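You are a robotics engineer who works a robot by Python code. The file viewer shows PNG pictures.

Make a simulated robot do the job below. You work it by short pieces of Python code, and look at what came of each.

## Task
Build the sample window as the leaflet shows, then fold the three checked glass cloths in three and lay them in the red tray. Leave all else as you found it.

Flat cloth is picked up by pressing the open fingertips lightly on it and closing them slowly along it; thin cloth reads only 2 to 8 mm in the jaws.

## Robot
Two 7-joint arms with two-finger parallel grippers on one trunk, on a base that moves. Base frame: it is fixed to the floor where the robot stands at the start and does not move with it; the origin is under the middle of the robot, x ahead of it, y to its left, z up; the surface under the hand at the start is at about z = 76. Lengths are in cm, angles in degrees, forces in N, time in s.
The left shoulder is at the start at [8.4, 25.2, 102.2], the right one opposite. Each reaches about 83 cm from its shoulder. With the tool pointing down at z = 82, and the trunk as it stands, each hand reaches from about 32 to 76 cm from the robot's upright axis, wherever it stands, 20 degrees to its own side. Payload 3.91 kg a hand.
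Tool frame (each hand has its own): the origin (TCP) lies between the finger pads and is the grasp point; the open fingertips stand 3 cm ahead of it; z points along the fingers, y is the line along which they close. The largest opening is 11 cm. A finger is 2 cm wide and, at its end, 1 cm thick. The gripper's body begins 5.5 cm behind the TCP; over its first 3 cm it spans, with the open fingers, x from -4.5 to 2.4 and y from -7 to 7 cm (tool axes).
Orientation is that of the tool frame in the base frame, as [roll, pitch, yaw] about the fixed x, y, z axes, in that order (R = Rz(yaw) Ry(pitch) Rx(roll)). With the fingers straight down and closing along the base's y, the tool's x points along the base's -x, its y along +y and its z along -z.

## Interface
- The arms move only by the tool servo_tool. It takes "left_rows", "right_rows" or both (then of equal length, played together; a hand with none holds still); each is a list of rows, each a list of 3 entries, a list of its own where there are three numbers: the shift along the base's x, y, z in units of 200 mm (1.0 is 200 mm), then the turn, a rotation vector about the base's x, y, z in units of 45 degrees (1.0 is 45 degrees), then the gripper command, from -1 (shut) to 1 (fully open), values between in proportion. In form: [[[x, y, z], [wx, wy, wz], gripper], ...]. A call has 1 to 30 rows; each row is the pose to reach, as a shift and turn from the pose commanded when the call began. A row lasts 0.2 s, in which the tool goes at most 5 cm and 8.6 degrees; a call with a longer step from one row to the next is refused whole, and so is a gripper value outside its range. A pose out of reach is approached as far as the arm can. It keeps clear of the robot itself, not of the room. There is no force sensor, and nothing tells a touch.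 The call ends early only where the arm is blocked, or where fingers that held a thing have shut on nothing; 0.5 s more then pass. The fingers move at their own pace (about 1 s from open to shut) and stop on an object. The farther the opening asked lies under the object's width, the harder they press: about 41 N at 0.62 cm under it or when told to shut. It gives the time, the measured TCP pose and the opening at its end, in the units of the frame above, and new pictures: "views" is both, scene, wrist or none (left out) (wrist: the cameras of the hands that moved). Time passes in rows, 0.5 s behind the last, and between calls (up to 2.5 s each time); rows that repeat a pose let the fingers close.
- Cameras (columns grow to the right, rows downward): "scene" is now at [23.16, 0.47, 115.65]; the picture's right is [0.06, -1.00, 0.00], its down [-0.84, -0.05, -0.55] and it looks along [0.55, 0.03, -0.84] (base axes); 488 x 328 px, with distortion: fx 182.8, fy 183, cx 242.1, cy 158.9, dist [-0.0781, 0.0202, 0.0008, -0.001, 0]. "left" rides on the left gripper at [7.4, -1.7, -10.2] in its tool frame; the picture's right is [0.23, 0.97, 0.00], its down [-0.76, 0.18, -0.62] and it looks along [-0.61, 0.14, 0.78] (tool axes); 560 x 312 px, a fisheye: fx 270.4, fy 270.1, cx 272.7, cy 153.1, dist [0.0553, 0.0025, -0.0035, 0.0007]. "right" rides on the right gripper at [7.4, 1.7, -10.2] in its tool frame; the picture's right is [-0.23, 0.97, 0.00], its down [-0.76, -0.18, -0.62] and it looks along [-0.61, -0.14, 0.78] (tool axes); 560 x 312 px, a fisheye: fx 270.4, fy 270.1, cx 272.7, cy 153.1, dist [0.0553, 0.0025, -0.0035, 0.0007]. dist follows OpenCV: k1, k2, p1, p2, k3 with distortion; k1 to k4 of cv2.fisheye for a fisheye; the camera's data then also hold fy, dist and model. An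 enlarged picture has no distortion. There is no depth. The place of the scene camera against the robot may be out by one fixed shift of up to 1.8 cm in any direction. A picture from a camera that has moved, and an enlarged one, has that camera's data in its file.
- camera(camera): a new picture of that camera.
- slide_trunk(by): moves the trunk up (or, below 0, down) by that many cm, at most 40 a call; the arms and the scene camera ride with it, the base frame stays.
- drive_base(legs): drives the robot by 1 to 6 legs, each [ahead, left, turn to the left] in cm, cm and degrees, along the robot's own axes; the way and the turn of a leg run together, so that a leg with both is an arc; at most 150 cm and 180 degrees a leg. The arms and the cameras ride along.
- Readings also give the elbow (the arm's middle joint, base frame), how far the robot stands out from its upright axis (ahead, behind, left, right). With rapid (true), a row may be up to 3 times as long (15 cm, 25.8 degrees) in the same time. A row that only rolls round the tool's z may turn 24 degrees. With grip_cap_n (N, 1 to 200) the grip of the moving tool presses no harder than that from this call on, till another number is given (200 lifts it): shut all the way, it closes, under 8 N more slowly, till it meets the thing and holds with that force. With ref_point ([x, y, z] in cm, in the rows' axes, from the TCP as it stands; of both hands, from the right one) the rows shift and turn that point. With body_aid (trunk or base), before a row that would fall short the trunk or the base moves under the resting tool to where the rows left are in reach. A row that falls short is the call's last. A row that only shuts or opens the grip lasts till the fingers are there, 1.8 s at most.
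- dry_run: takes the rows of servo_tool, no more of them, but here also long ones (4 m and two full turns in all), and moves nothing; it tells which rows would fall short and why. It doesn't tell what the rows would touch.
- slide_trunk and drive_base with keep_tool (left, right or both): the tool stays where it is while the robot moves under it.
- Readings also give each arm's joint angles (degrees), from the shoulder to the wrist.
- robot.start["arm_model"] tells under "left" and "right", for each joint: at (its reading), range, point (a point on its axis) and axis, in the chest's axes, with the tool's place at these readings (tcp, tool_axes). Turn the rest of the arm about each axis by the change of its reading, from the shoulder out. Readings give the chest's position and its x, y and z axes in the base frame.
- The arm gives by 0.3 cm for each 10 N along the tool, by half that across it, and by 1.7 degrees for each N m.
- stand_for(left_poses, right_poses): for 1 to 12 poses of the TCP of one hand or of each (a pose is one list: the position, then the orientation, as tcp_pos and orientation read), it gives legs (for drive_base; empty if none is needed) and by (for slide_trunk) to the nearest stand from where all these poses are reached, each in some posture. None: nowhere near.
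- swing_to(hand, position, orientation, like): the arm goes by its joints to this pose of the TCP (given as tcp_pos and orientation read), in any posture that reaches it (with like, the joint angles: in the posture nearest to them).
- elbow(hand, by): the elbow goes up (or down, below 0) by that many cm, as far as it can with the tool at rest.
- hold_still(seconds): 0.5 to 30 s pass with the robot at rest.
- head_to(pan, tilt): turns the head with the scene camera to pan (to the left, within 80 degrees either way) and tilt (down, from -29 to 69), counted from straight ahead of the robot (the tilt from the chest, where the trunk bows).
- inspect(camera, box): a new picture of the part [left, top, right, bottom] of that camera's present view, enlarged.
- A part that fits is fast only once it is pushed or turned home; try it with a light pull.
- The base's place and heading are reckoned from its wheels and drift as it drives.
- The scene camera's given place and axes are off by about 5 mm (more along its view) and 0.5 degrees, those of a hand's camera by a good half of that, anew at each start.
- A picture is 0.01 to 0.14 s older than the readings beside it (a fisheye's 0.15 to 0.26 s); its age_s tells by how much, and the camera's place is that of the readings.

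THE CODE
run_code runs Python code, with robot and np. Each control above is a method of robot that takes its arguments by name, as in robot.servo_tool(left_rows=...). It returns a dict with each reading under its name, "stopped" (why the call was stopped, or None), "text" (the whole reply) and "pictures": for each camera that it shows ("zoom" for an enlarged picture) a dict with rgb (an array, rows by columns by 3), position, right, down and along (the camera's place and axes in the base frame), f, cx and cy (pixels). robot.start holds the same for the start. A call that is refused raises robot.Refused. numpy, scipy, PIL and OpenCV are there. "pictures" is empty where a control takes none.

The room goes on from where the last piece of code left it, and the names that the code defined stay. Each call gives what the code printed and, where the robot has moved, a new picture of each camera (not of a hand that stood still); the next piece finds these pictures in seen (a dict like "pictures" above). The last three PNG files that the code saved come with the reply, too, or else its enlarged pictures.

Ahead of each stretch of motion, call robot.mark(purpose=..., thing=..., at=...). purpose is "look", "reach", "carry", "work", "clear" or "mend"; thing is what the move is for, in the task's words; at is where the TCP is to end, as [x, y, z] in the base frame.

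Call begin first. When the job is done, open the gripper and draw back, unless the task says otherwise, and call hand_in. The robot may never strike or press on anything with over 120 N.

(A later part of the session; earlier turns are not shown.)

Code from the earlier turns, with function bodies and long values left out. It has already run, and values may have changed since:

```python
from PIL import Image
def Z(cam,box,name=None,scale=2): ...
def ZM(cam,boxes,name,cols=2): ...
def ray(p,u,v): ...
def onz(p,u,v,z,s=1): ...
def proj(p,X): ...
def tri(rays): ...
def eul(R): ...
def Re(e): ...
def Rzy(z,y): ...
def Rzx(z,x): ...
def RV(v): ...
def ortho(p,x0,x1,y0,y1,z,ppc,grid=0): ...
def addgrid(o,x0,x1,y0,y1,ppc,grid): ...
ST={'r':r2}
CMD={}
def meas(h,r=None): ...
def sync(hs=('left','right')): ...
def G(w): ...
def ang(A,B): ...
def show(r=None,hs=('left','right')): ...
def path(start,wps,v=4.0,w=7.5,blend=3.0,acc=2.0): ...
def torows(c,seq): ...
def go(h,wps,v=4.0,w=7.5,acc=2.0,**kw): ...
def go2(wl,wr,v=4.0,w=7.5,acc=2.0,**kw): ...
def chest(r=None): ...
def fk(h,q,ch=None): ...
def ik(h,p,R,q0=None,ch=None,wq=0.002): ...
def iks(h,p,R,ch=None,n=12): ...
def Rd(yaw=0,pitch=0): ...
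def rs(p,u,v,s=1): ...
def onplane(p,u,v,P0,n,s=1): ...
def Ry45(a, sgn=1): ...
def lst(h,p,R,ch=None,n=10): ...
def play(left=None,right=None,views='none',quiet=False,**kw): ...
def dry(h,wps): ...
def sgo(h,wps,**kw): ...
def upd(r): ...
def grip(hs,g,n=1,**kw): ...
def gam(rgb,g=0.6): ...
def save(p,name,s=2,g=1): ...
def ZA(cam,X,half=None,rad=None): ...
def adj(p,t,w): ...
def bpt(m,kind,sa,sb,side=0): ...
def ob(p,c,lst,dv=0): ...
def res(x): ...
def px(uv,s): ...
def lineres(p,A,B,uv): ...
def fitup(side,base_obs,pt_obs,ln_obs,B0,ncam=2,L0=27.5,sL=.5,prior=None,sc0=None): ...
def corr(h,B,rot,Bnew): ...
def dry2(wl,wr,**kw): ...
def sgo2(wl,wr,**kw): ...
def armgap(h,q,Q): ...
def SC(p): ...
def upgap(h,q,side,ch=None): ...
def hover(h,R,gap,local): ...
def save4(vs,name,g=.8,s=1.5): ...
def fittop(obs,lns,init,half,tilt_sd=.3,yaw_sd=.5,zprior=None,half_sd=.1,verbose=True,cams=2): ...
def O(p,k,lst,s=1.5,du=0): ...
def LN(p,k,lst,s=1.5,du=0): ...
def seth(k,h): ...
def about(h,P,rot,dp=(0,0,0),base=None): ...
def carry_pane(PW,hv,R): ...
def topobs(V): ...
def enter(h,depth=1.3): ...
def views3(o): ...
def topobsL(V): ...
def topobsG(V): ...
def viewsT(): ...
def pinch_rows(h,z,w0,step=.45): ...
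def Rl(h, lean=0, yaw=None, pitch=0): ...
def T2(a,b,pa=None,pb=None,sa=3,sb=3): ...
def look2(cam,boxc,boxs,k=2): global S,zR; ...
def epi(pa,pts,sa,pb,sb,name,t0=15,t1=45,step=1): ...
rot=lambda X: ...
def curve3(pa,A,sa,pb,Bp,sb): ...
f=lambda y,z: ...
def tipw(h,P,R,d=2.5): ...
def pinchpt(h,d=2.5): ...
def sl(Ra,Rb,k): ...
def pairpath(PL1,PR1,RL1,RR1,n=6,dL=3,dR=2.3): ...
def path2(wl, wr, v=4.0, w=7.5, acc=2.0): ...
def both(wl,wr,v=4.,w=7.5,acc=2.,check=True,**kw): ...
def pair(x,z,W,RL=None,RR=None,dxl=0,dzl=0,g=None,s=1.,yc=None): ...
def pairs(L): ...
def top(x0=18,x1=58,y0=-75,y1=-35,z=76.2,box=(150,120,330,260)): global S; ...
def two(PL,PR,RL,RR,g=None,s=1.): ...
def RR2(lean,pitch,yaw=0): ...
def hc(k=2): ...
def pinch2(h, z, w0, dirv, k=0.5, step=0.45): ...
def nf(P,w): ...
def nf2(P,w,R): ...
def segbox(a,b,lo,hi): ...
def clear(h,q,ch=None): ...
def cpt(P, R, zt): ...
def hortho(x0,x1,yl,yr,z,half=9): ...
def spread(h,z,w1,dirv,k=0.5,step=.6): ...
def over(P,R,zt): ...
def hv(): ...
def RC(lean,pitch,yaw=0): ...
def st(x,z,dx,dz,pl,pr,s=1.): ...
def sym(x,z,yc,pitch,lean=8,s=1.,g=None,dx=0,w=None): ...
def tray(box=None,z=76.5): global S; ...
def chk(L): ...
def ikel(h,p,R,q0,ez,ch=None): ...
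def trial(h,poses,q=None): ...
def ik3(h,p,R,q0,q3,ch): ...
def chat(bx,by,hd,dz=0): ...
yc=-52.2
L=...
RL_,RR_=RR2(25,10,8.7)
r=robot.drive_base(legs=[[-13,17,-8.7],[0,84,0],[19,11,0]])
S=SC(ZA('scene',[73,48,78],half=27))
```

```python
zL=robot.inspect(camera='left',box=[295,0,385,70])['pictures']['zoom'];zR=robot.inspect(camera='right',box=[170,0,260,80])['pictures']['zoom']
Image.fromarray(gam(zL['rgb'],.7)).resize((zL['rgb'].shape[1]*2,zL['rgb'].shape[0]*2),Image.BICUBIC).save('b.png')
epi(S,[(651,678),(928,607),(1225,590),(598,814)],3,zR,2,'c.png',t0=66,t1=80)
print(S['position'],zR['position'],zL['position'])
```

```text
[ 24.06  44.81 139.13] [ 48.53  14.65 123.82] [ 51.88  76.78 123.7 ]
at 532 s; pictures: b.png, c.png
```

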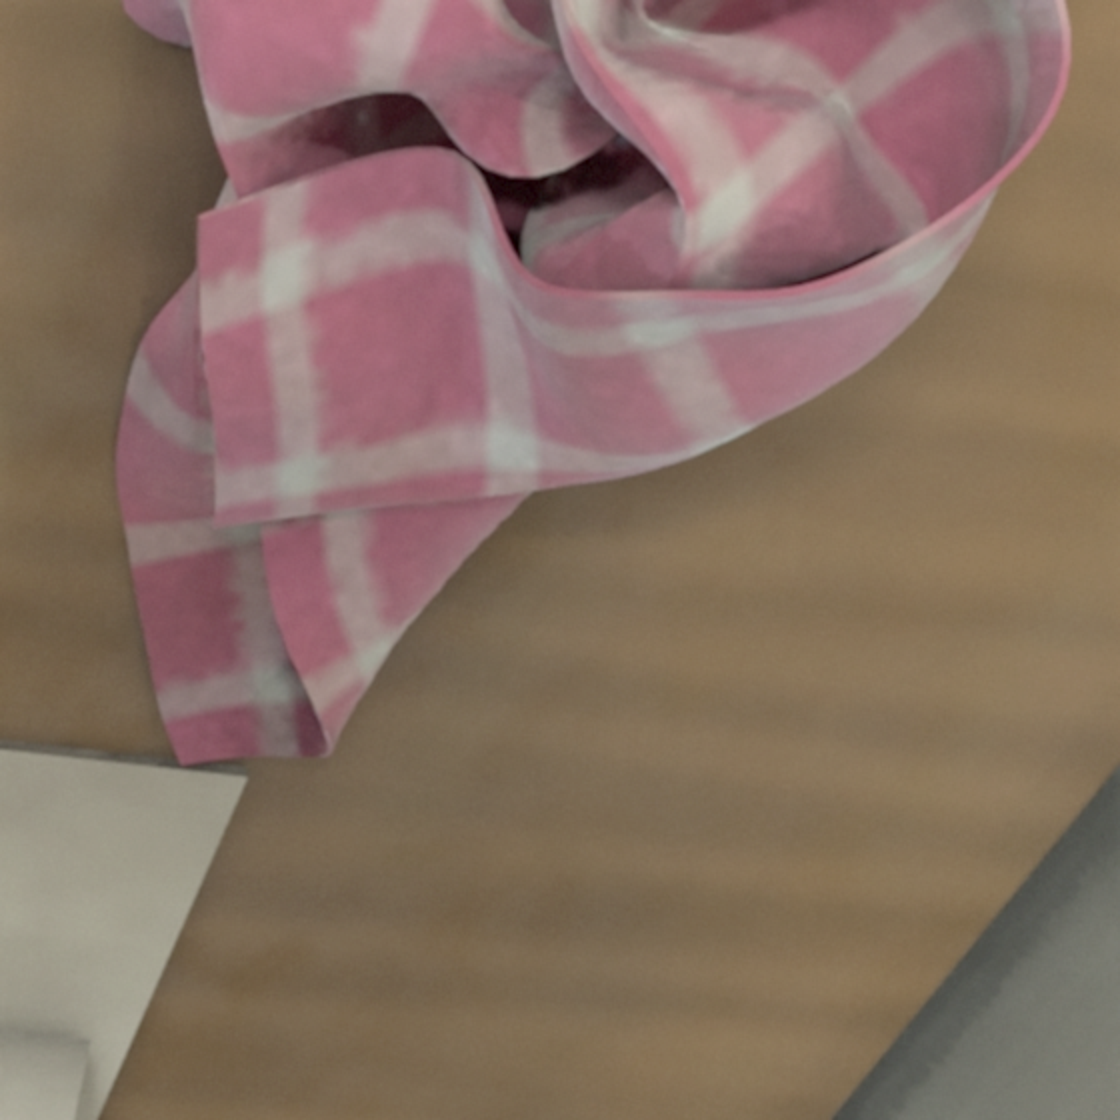

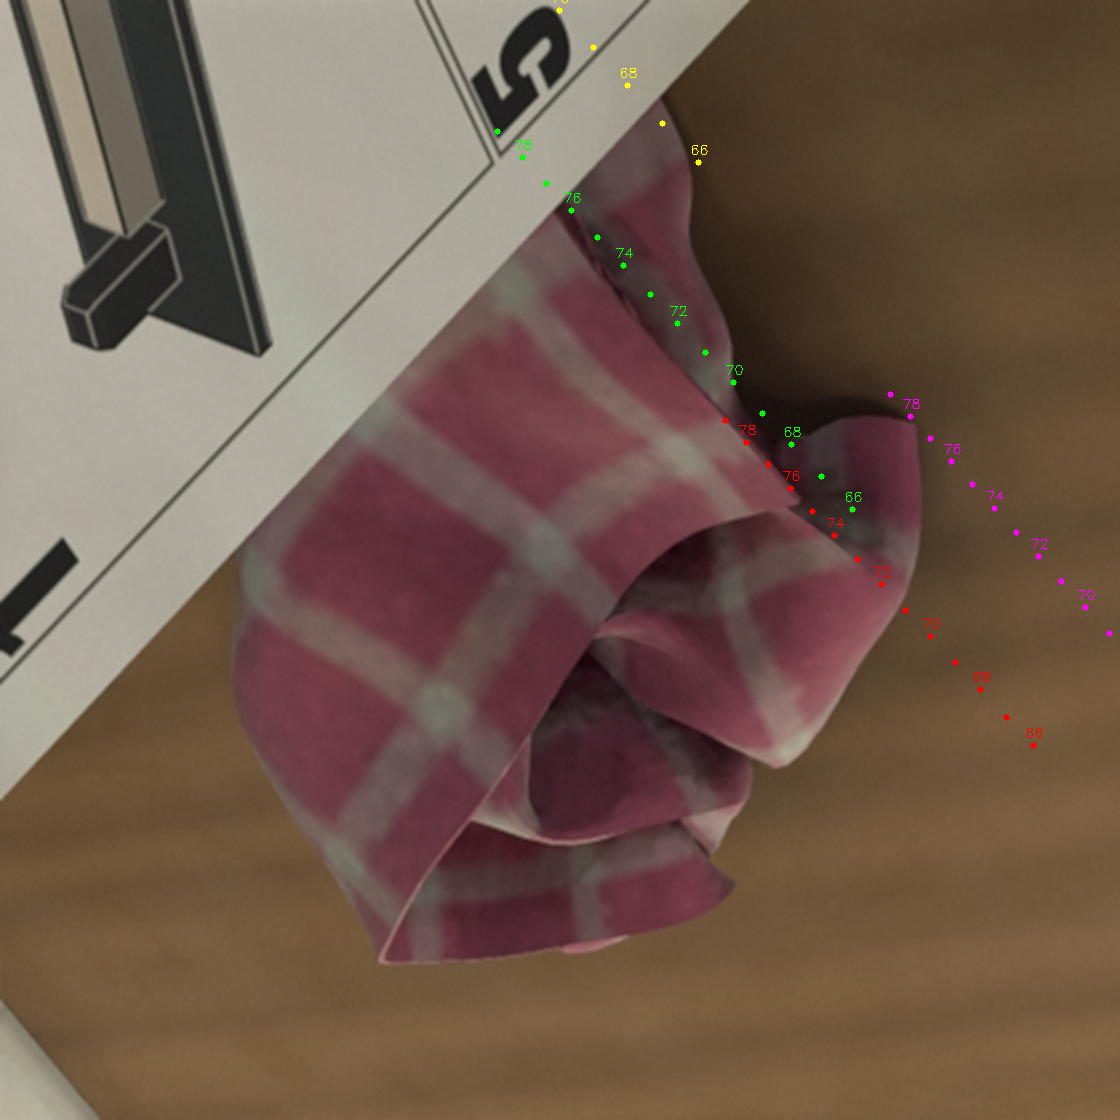

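```python
pts={'C':((651,678),(198,215),(800,505)),'x11':((706,622),(283,278),(688,458)),'x12':((868,562),(303,473),(513,290)),'x21':((648,497),(484,258),(543,550)),'x22':((797,432),(512,455),(380,425)),'x31':((610,357),(660,330),(442,708)),'fold':((928,607),(216,525),None),'D':((1225,590),(180,765),None),'Dx':((1130,545),(272,685),None),'low3':((880,730),(135,355),None),'tip':((598,814),None,(915,420)),'hump':((378,582),None,(780,765))}
for k,(a,b,c) in pts.items():
    R_=[rs(S,*a,3)]+([rs(zL,*b,2)] if b else [])+([rs(zR,*c,2)] if c else [])
    t=tri(R_);print(k,np.round(t[0],1),np.round(t[1],2))
```

```text
C [68.3 49.  78.3] [0.1  0.1  0.01]
x11 [70.2 47.9 77.9] [0.15 0.16 0.08]
x12 [72.1 44.2 77.8] [0.21 0.16 0.14]
x21 [73.5 49.1 78.4] [0.14 0.08 0.08]
x22 [75.3 45.8 78.7] [0.14 0.18 0.11]
x31 [75.6 50.1 81.2] [0.11 0.11 0.01]
fold [71.1 42.6 77.2] [0.09 0.09]
D [73.2 35.2 75.2] [0.11 0.11]
Dx [74.6 37.5 75.2] [0.05 0.05]
low3 [69.6 43.7 74.3] [0.03 0.03]
tip [67.  50.4 74.5] [0.01 0.01]
hump [71.4 55.6 77.6] [0.08 0.08]
at 532 s; pictures: none, as the robot has not moved
```

```python
RCn=Rl('left',0,pitch=55)
T=np.array([69.6,48.4,79.3]);ax=RCn[:,2]
pre=tipw('left',T-6.5*ax,RCn,3)
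W1=[((56,56,100),sl(CMD['left'][1],RCn,.7),G(3.4)),(pre,RCn,None,.8)]
trial('left',[(w[0],w[1]) for w in W1]+[(tipw('left',T,RCn,3),RCn)])
robot.mark(purpose='reach',thing='pink glass cloth, top corner',at=list(np.round(pre,1)))
r=sgo('left',W1,v=4.2)
S=SC(ZA('scene',[70,48,79],half=27));save(S,'a.png',3)
zL=robot.inspect(camera='left',box=[200,0,420,190])['pictures']['zoom'];Image.fromarray(gam(zL['rgb'],.7)).resize((zL['rgb'].shape[1]*2,zL['rgb'].shape[0]*2),Image.BICUBIC).save('b.png')
```

```text
0.0 [ 101.   37. -103.  125.   35.  -75.    9.] [ 40.  89. 120.] [42.3, 19.0]
   0.0 [  83.   13. -112.   91.    8.  -74.   20.] [ 43.  76. 110.] [33.1, 11.4]
   0.0 [  81.    8. -112.   73.    8.  -62.   19.] [ 42.  73. 108.] [34.1, 11.4]
left [61.75 48.27 84.83] [124.9   0.   90. ] w 3.42 err [-0.07 -0.13  0.08] [ 0.  -0.1 -0. ] q [84.8, 12.2, -114.1, 91.3, 9.0, -74.4, 21.4] elb [42.8, 75.29, 110.28]
at 535 s; pictures: scene, left, a.png, b.png
```

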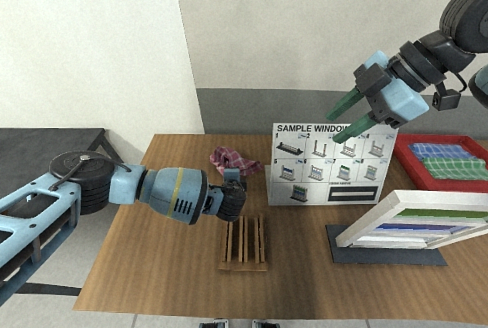

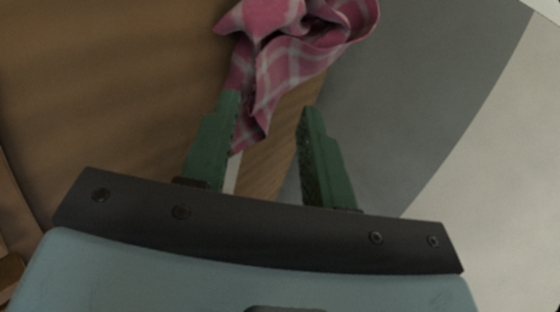

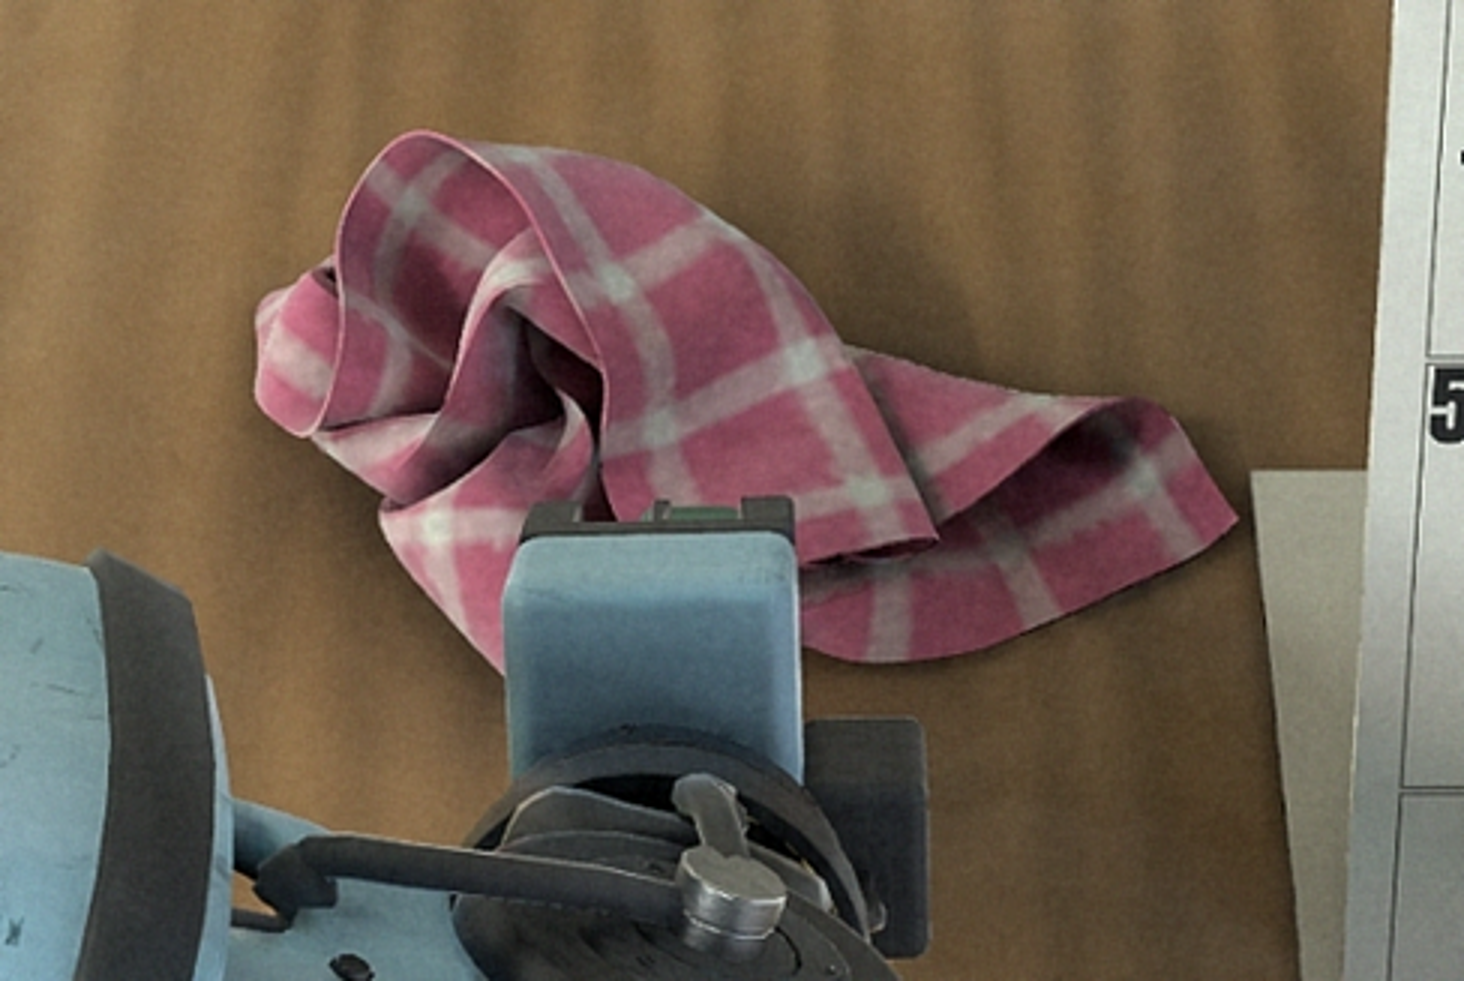

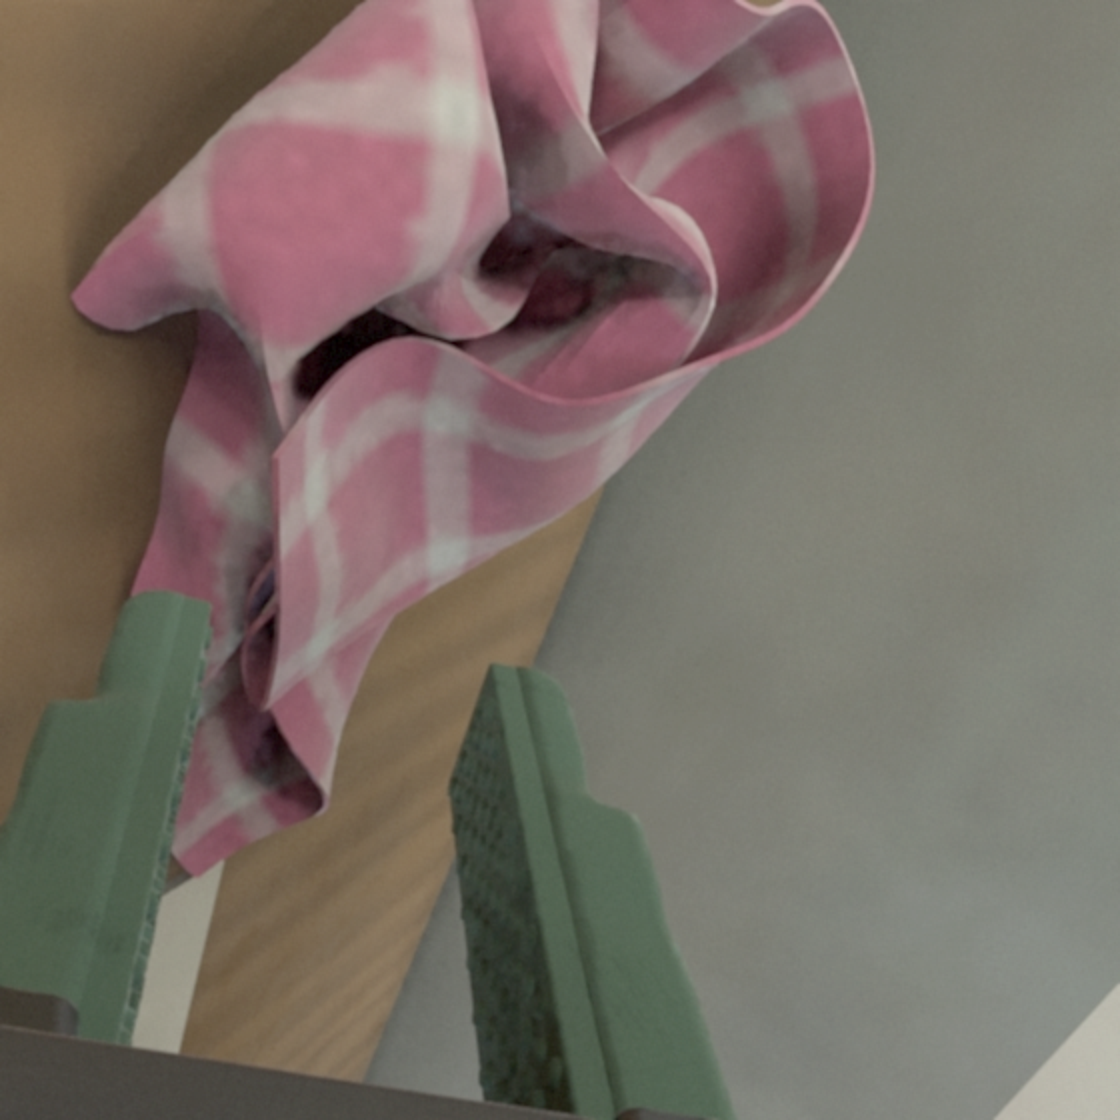

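```python
o=np.array(S['position'])
def ry(X): d=np.array(X)-o;return (o,d/np.linalg.norm(d))
for k,X,b in (('C',[68.3,49,78.3],(274,456)),('x11',[70.2,47.9,77.9],(316,490)),('x12',[72.1,44.2,77.8],(322,645)),('x21',[73.5,49.1,78.4],(447,415)),('x22',[75.3,45.8,78.7],(447,557)),('fold',[71.1,42.6,77.2],(268,708)),('tip',[67,50.4,74.5],(72,297)),('D',[73.2,35.2,75.2],(193,875)),('crest',[69.8,49.4,76.3],(283,425)),('notch',[68.9,50.6,76.3],(215,312))):
    t=tri([ry(X),rs(zL,*b,2)]);print(k,np.round(t[0],1),np.round(t[1],2))
z2=robot.inspect(camera='left',box=[222,35,292,125])['pictures']['zoom'];Image.fromarray(gam(z2['rgb'],.55)).resize((z2['rgb'].shape[1]*2,z2['rgb'].shape[0]*2),Image.BICUBIC).save('c.png')
```

```text
C [68.2 49.  78.5] [0.05 0.05]
x11 [70.  48.  78.2] [0.11 0.11]
x12 [71.9 44.2 78.2] [0.03 0.03]
x21 [73.2 49.1 78.8] [0.09 0.09]
x22 [75.2 45.8 78.9] [0. 0.]
fold [70.9 42.7 77.7] [0.13 0.13]
tip [66.7 50.4 75.2] [0.14 0.14]
D [73.1 35.2 75.2] [0.05 0.05]
crest [68.5 49.4 78.3] [0.14 0.14]
notch [68.8 50.6 76.5] [0. 0.]
at 535 s; pictures: c.png
```

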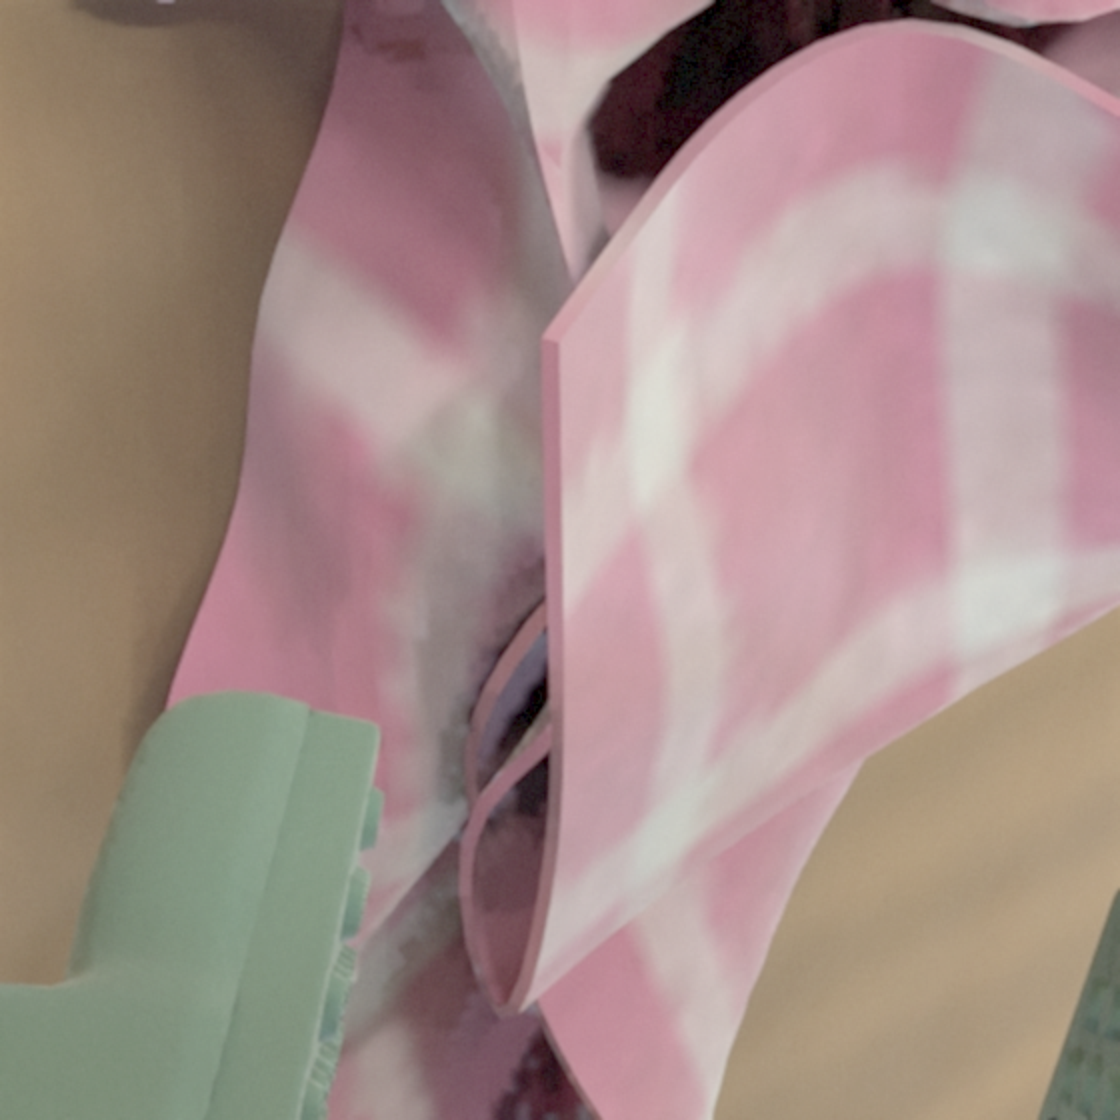

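```python
T=np.array([70.4,48.7,78.7])
robot.mark(purpose='reach',thing='pink glass cloth, top corner',at=list(np.round(tipw('left',T,RCn,3),1)))
r=sgo('left',[(tipw('left',T-3.1*ax,RCn,3),RCn,None)],v=2)
z2=robot.inspect(camera='left',box=[200,20,340,150])['pictures']['zoom'];Image.fromarray(gam(z2['rgb'],.55)).resize((z2['rgb'].shape[1]*2,z2['rgb'].shape[0]*2),Image.BICUBIC).save('c.png')
zR=robot.inspect(camera='right',box=[200,0,270,60])['pictures']['zoom'];save(zR,'b.png',2)
p,R=meas('left')
for nm,X in (('C',[67.5,49.4,79.1]),('C2',[68.2,49,78.5])): print(nm,np.round(R.T@(np.array(X)-p),2),np.round((proj(z2,X)[0]+.5)*2))
for d in (3,1,0): print(d,[np.round((proj(z2,p+R@np.array([x,-1.7,d]))[0]+.5)*2) for x in (1,-1)])
```

```text
left [65.37 48.58 82.29] [124.9  -0.1  90. ] w 3.42 err [-0.03 -0.12  0.09] [ 0.1 -0.1 -0. ] q [82.6, 10.0, -113.7, 80.1, 8.3, -66.2, 20.1] elb [42.51, 74.0, 109.08]
C [ 0.81 -1.4   3.57] [424. 637.]
C2 [ 0.41 -1.49  4.49] [411. 630.]
3 [array([382., 640.]), array([340., 871.])]
1 [array([357., 777.]), array([ 312., 1022.])]
0 [array([342., 859.]), array([ 296., 1111.])]
at 536 s; pictures: scene, left, c.png, b.png
```

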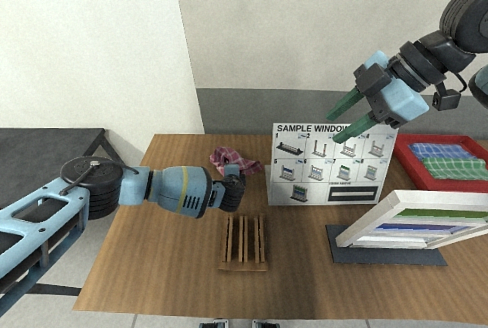

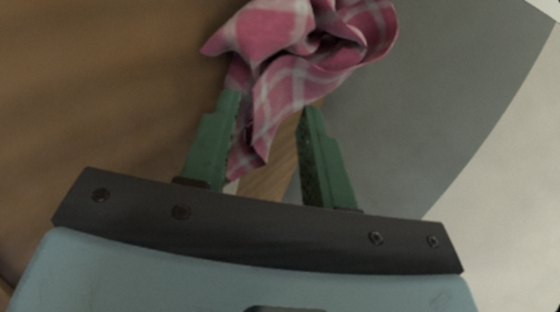

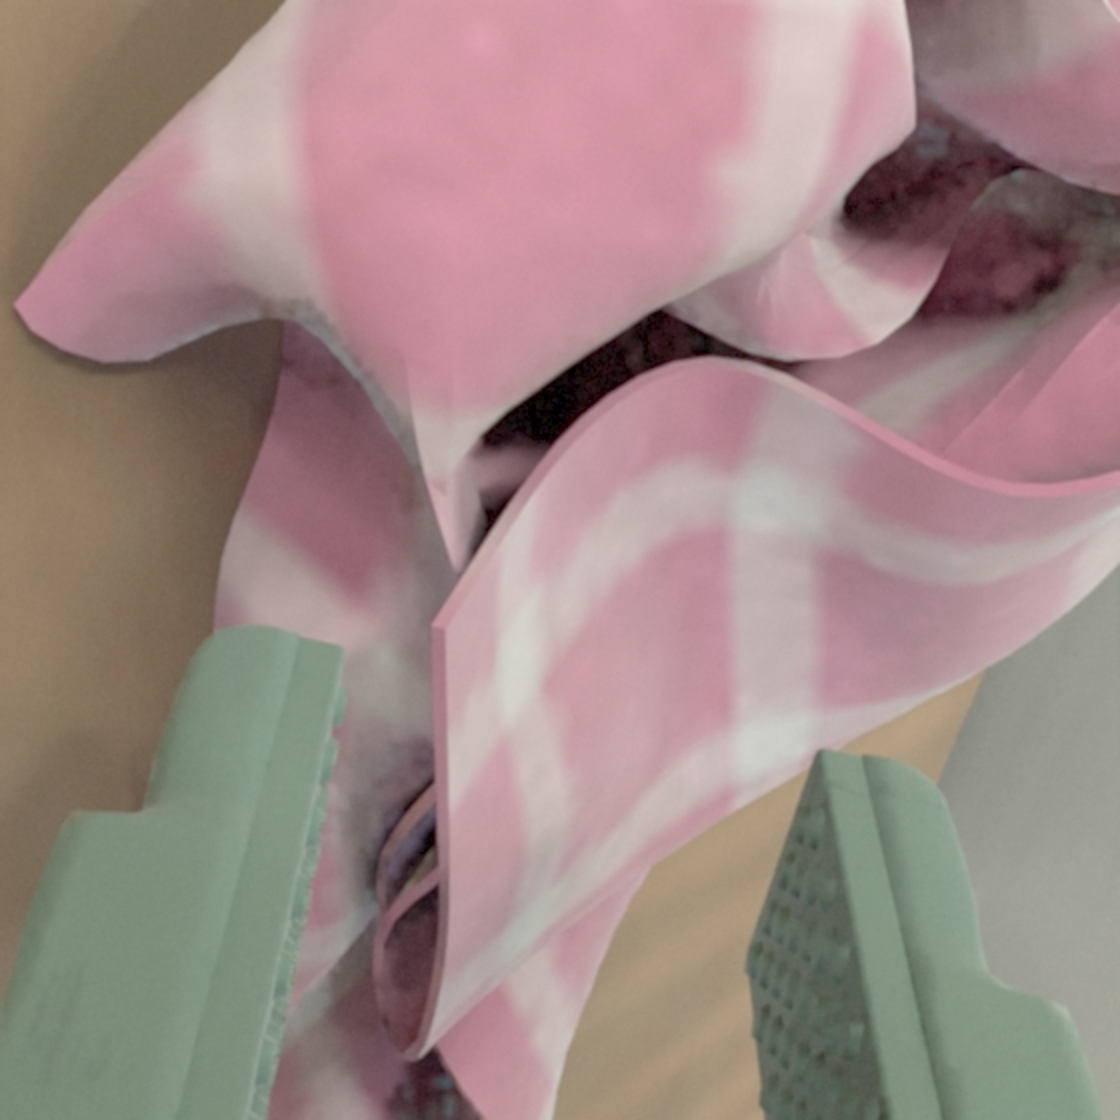

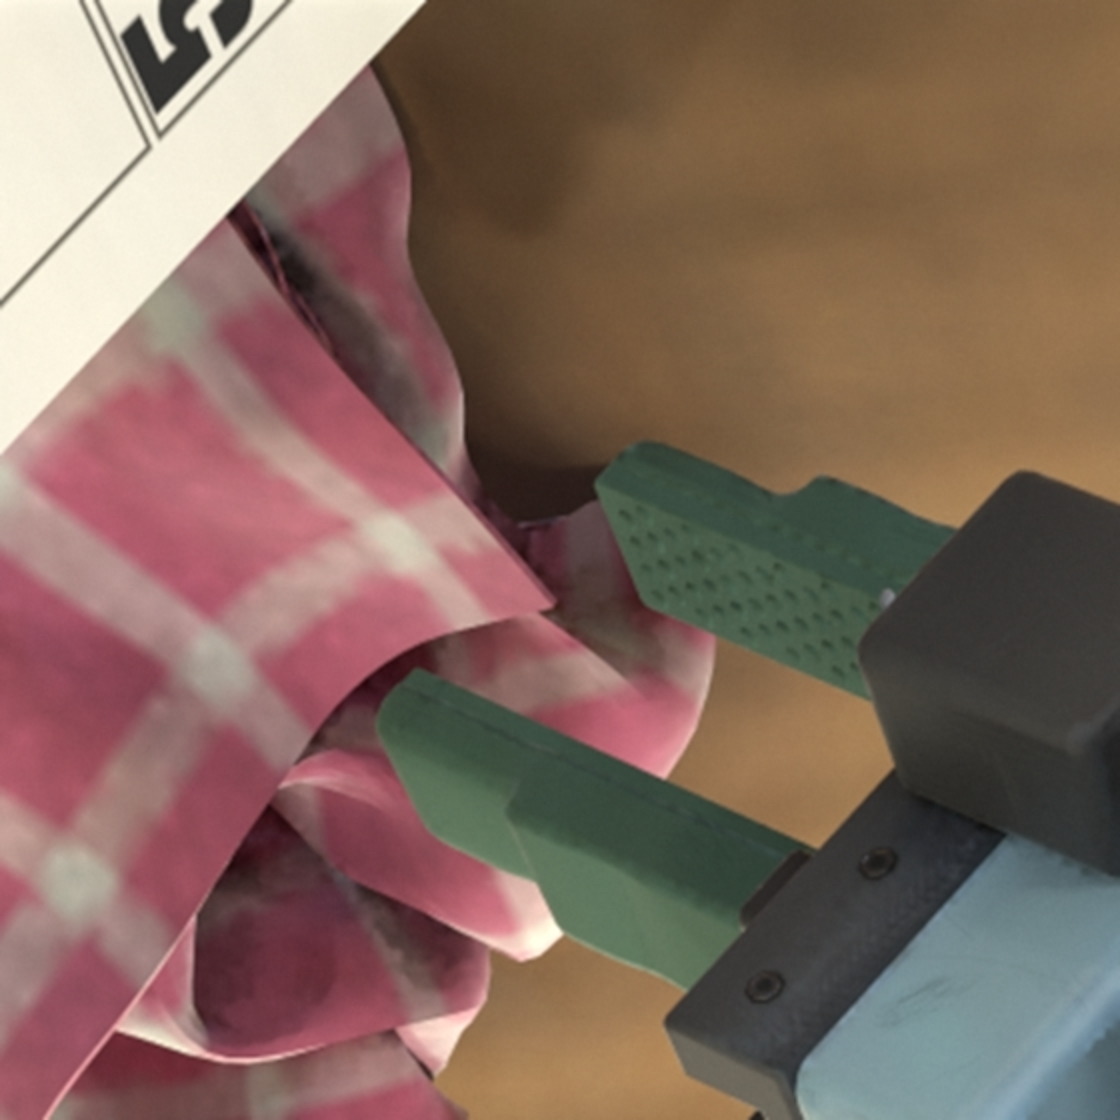

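```python
F=tri([rs(z2,344,646,2),rs(zR,648,606,2)]);Cc=tri([rs(z2,440,628,2),rs(zR,555,603,2)]);X11=tri([rs(z2,520,668,2),rs(zR,398,550,2)]);Cr=tri([rs(z2,415,400,2),rs(zR,630,680,2)])
for nm,t in (('F',F),('C',Cc),('x11',X11),('crest',Cr)): print(nm,np.round(t[0],2),np.round(t[1],2),'tool',np.round(R.T@(t[0]-p),2),'rel',np.round(R.T@(t[0]-F[0]),2))
```

```text
F [66.98 49.14 78.55] [0.2 0.2] tool [ 0.55 -2.14  3.46] rel [0. 0. 0.]
C [68.29 48.93 78.51] [0.2 0.2] tool [ 0.34 -1.43  4.56] rel [-0.21  0.71  1.09]
x11 [70.23 47.92 78.24] [0.13 0.13] tool [-0.66 -0.54  6.31] rel [-1.22  1.6   2.84]
crest [67.88 50.69 78.1 ] [0.26 0.26] tool [ 2.1  -2.    4.46] rel [1.55 0.14 0.99]
at 536 s; pictures: none, as the robot has not moved
```

```python
p0=CMD['left'][0].copy();ty=RCn[:,1]
r=sgo('left',[(p0+ty*.3+ax*1.0,RCn,None),(p0+ty*.3+ax*3.4,RCn,None)],v=1.2)
z2=robot.inspect(camera='left',box=[200,20,340,170])['pictures']['zoom'];Image.fromarray(gam(z2['rgb'],.55)).resize((z2['rgb'].shape[1]*2,z2['rgb'].shape[0]*2),Image.BICUBIC).save('c.png')
zR=robot.inspect(camera='right',box=[190,0,260,60])['pictures']['zoom'];save(zR,'b.png',2);print(ty)
```

```text
left [68.34 48.6  80.58] [124.9   0.   89.9] w 3.42 err [-0.02 -0.1   0.09] [-0.  -0.1 -0.1] q [81.4, 6.8, -114.3, 69.7, 8.9, -59.1, 19.7] elb [42.3, 72.1, 108.52]
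[0.57 0.   0.82]
at 537 s; pictures: scene, left, c.png, b.png
```

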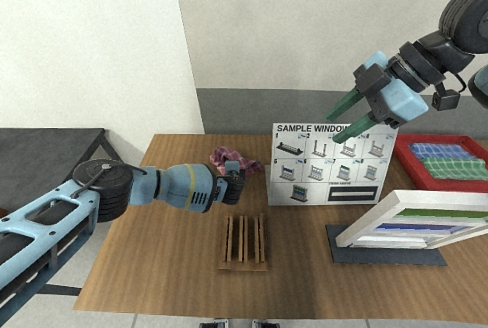

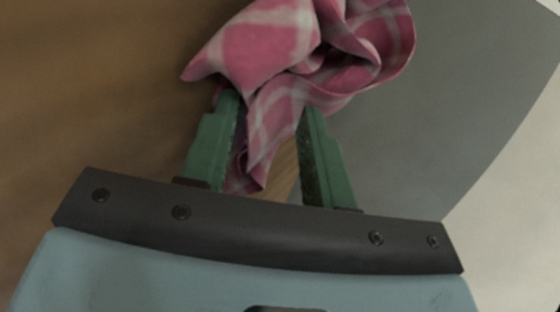

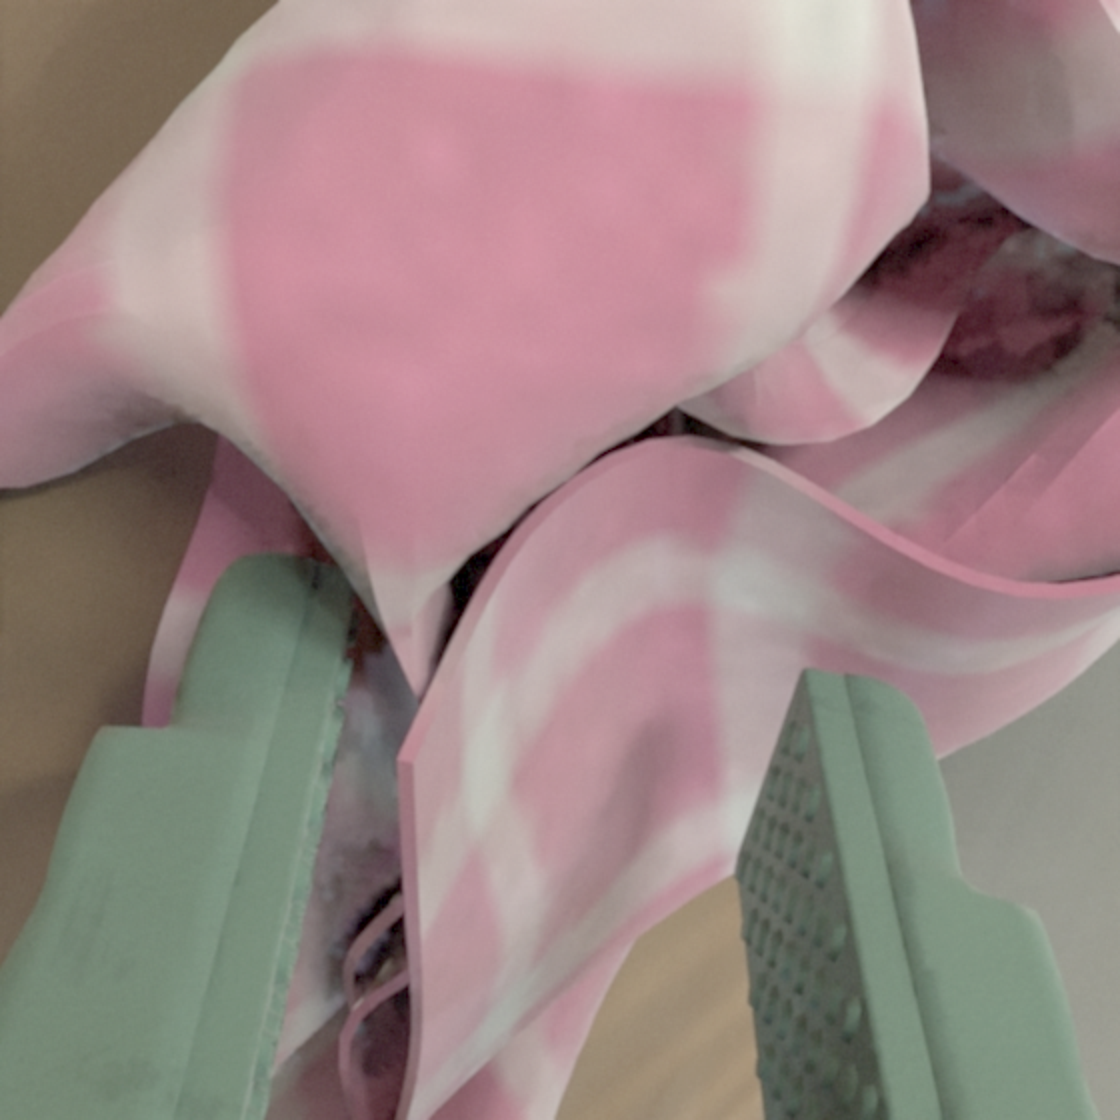

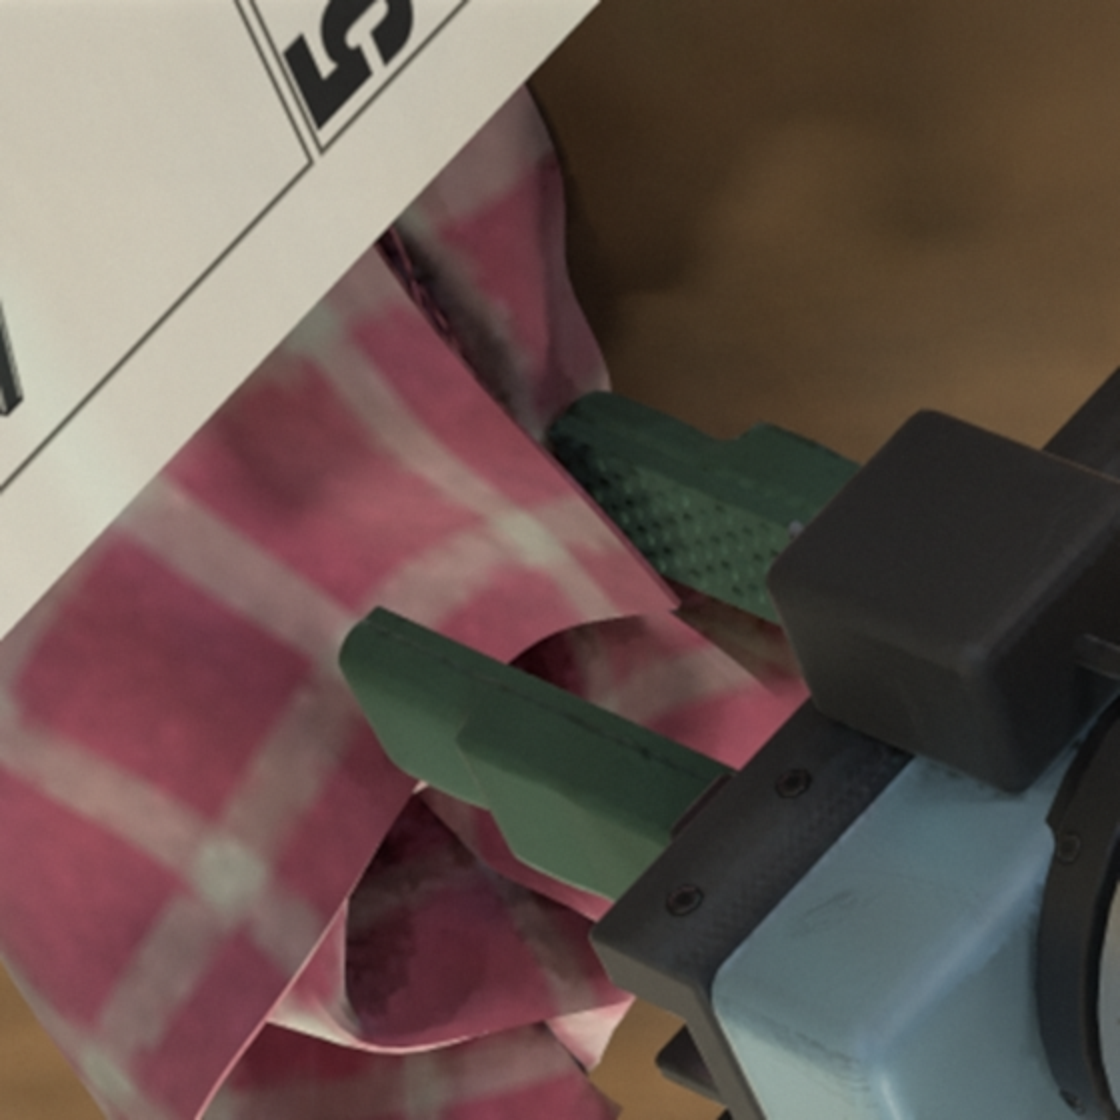

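```python
robot.mark(purpose='mend',thing='pink glass cloth: part the top corner from the fold below',at=list(np.round(p0+ty*1.4+ax*1.6,1)))
r=sgo('left',[(p0+ty*.3+ax*1.6,RCn,None),(p0+ty*1.4+ax*1.6,RCn,None,.6)],v=1.2)
def lk():
    global z2,zR
    z2=robot.inspect(camera='left',box=[210,50,310,150])['pictures']['zoom'];Image.fromarray(gam(z2['rgb'],.55)).resize((z2['rgb'].shape[1]*2,z2['rgb'].shape[0]*2),Image.BICUBIC).save('c.png')
    zR=robot.inspect(camera='right',box=[200,5,255,55])['pictures']['zoom'];Image.fromarray(gam(zR['rgb'],.75)).resize((zR['rgb'].shape[1]*2,zR['rgb'].shape[0]*2),Image.BICUBIC).save('b.png')
lk()
```

```text
left [67.49 48.61 82.56] [124.9  -0.1  89.9] w 3.42 err [-0.03 -0.09  0.13] [ 0.1 -0.1 -0.1] q [83.2, 8.9, -113.4, 75.6, 9.8, -62.6, 18.8] elb [42.69, 73.3, 109.49]
at 539 s; pictures: scene, left, c.png, b.png
```

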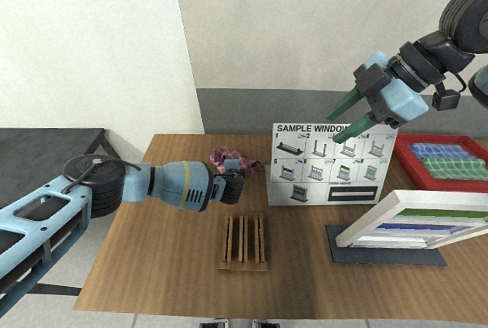

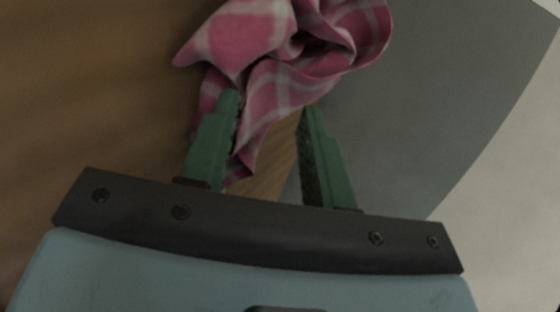

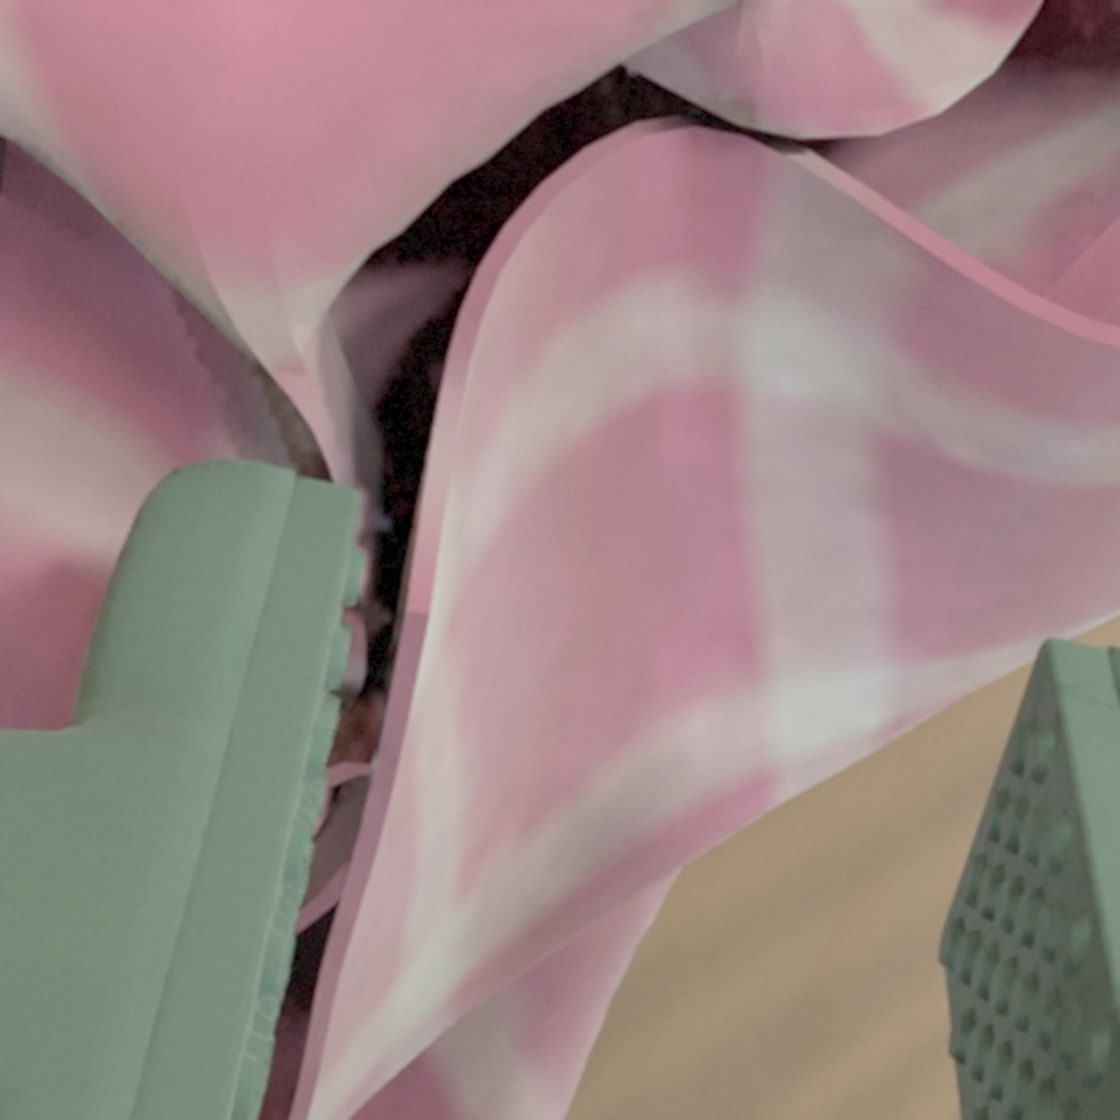

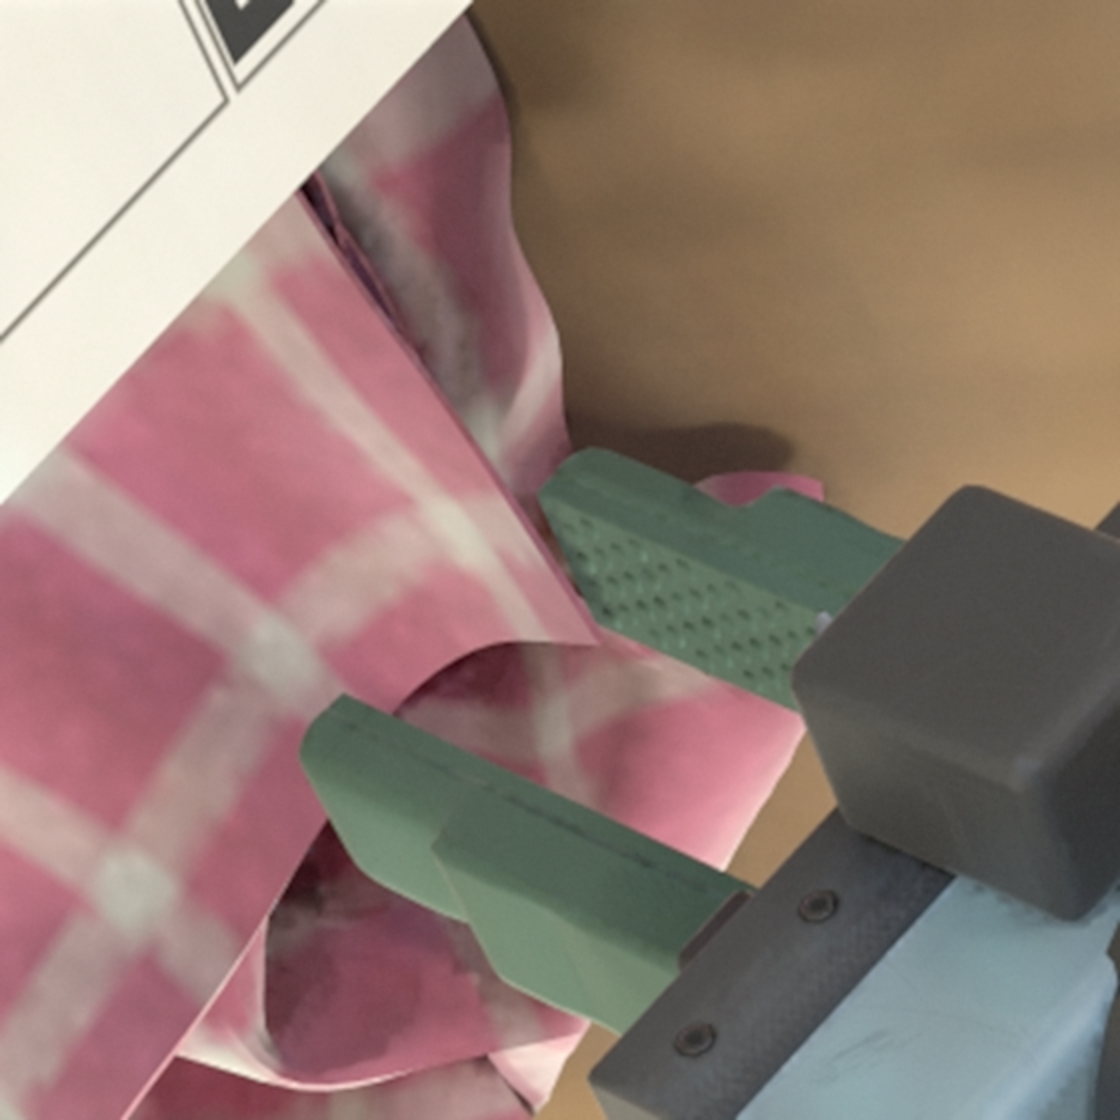

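```python
r=sgo('left',[(p0+ty*1.8+ax*1.9,RCn,None),(p0+ty*1.85+ax*3.9,RCn,None)],v=1.0)
lk()
```

```text
left [69.56 48.57 81.54] [124.9   0.   89.9] w 3.42 err [-0.1  -0.13  0.06] [-0.  -0.1 -0.1] q [82.0, 6.7, -112.9, 68.3, 10.1, -57.8, 17.6] elb [42.5, 72.09, 108.81]
at 540 s; pictures: scene, left, c.png, b.png
```

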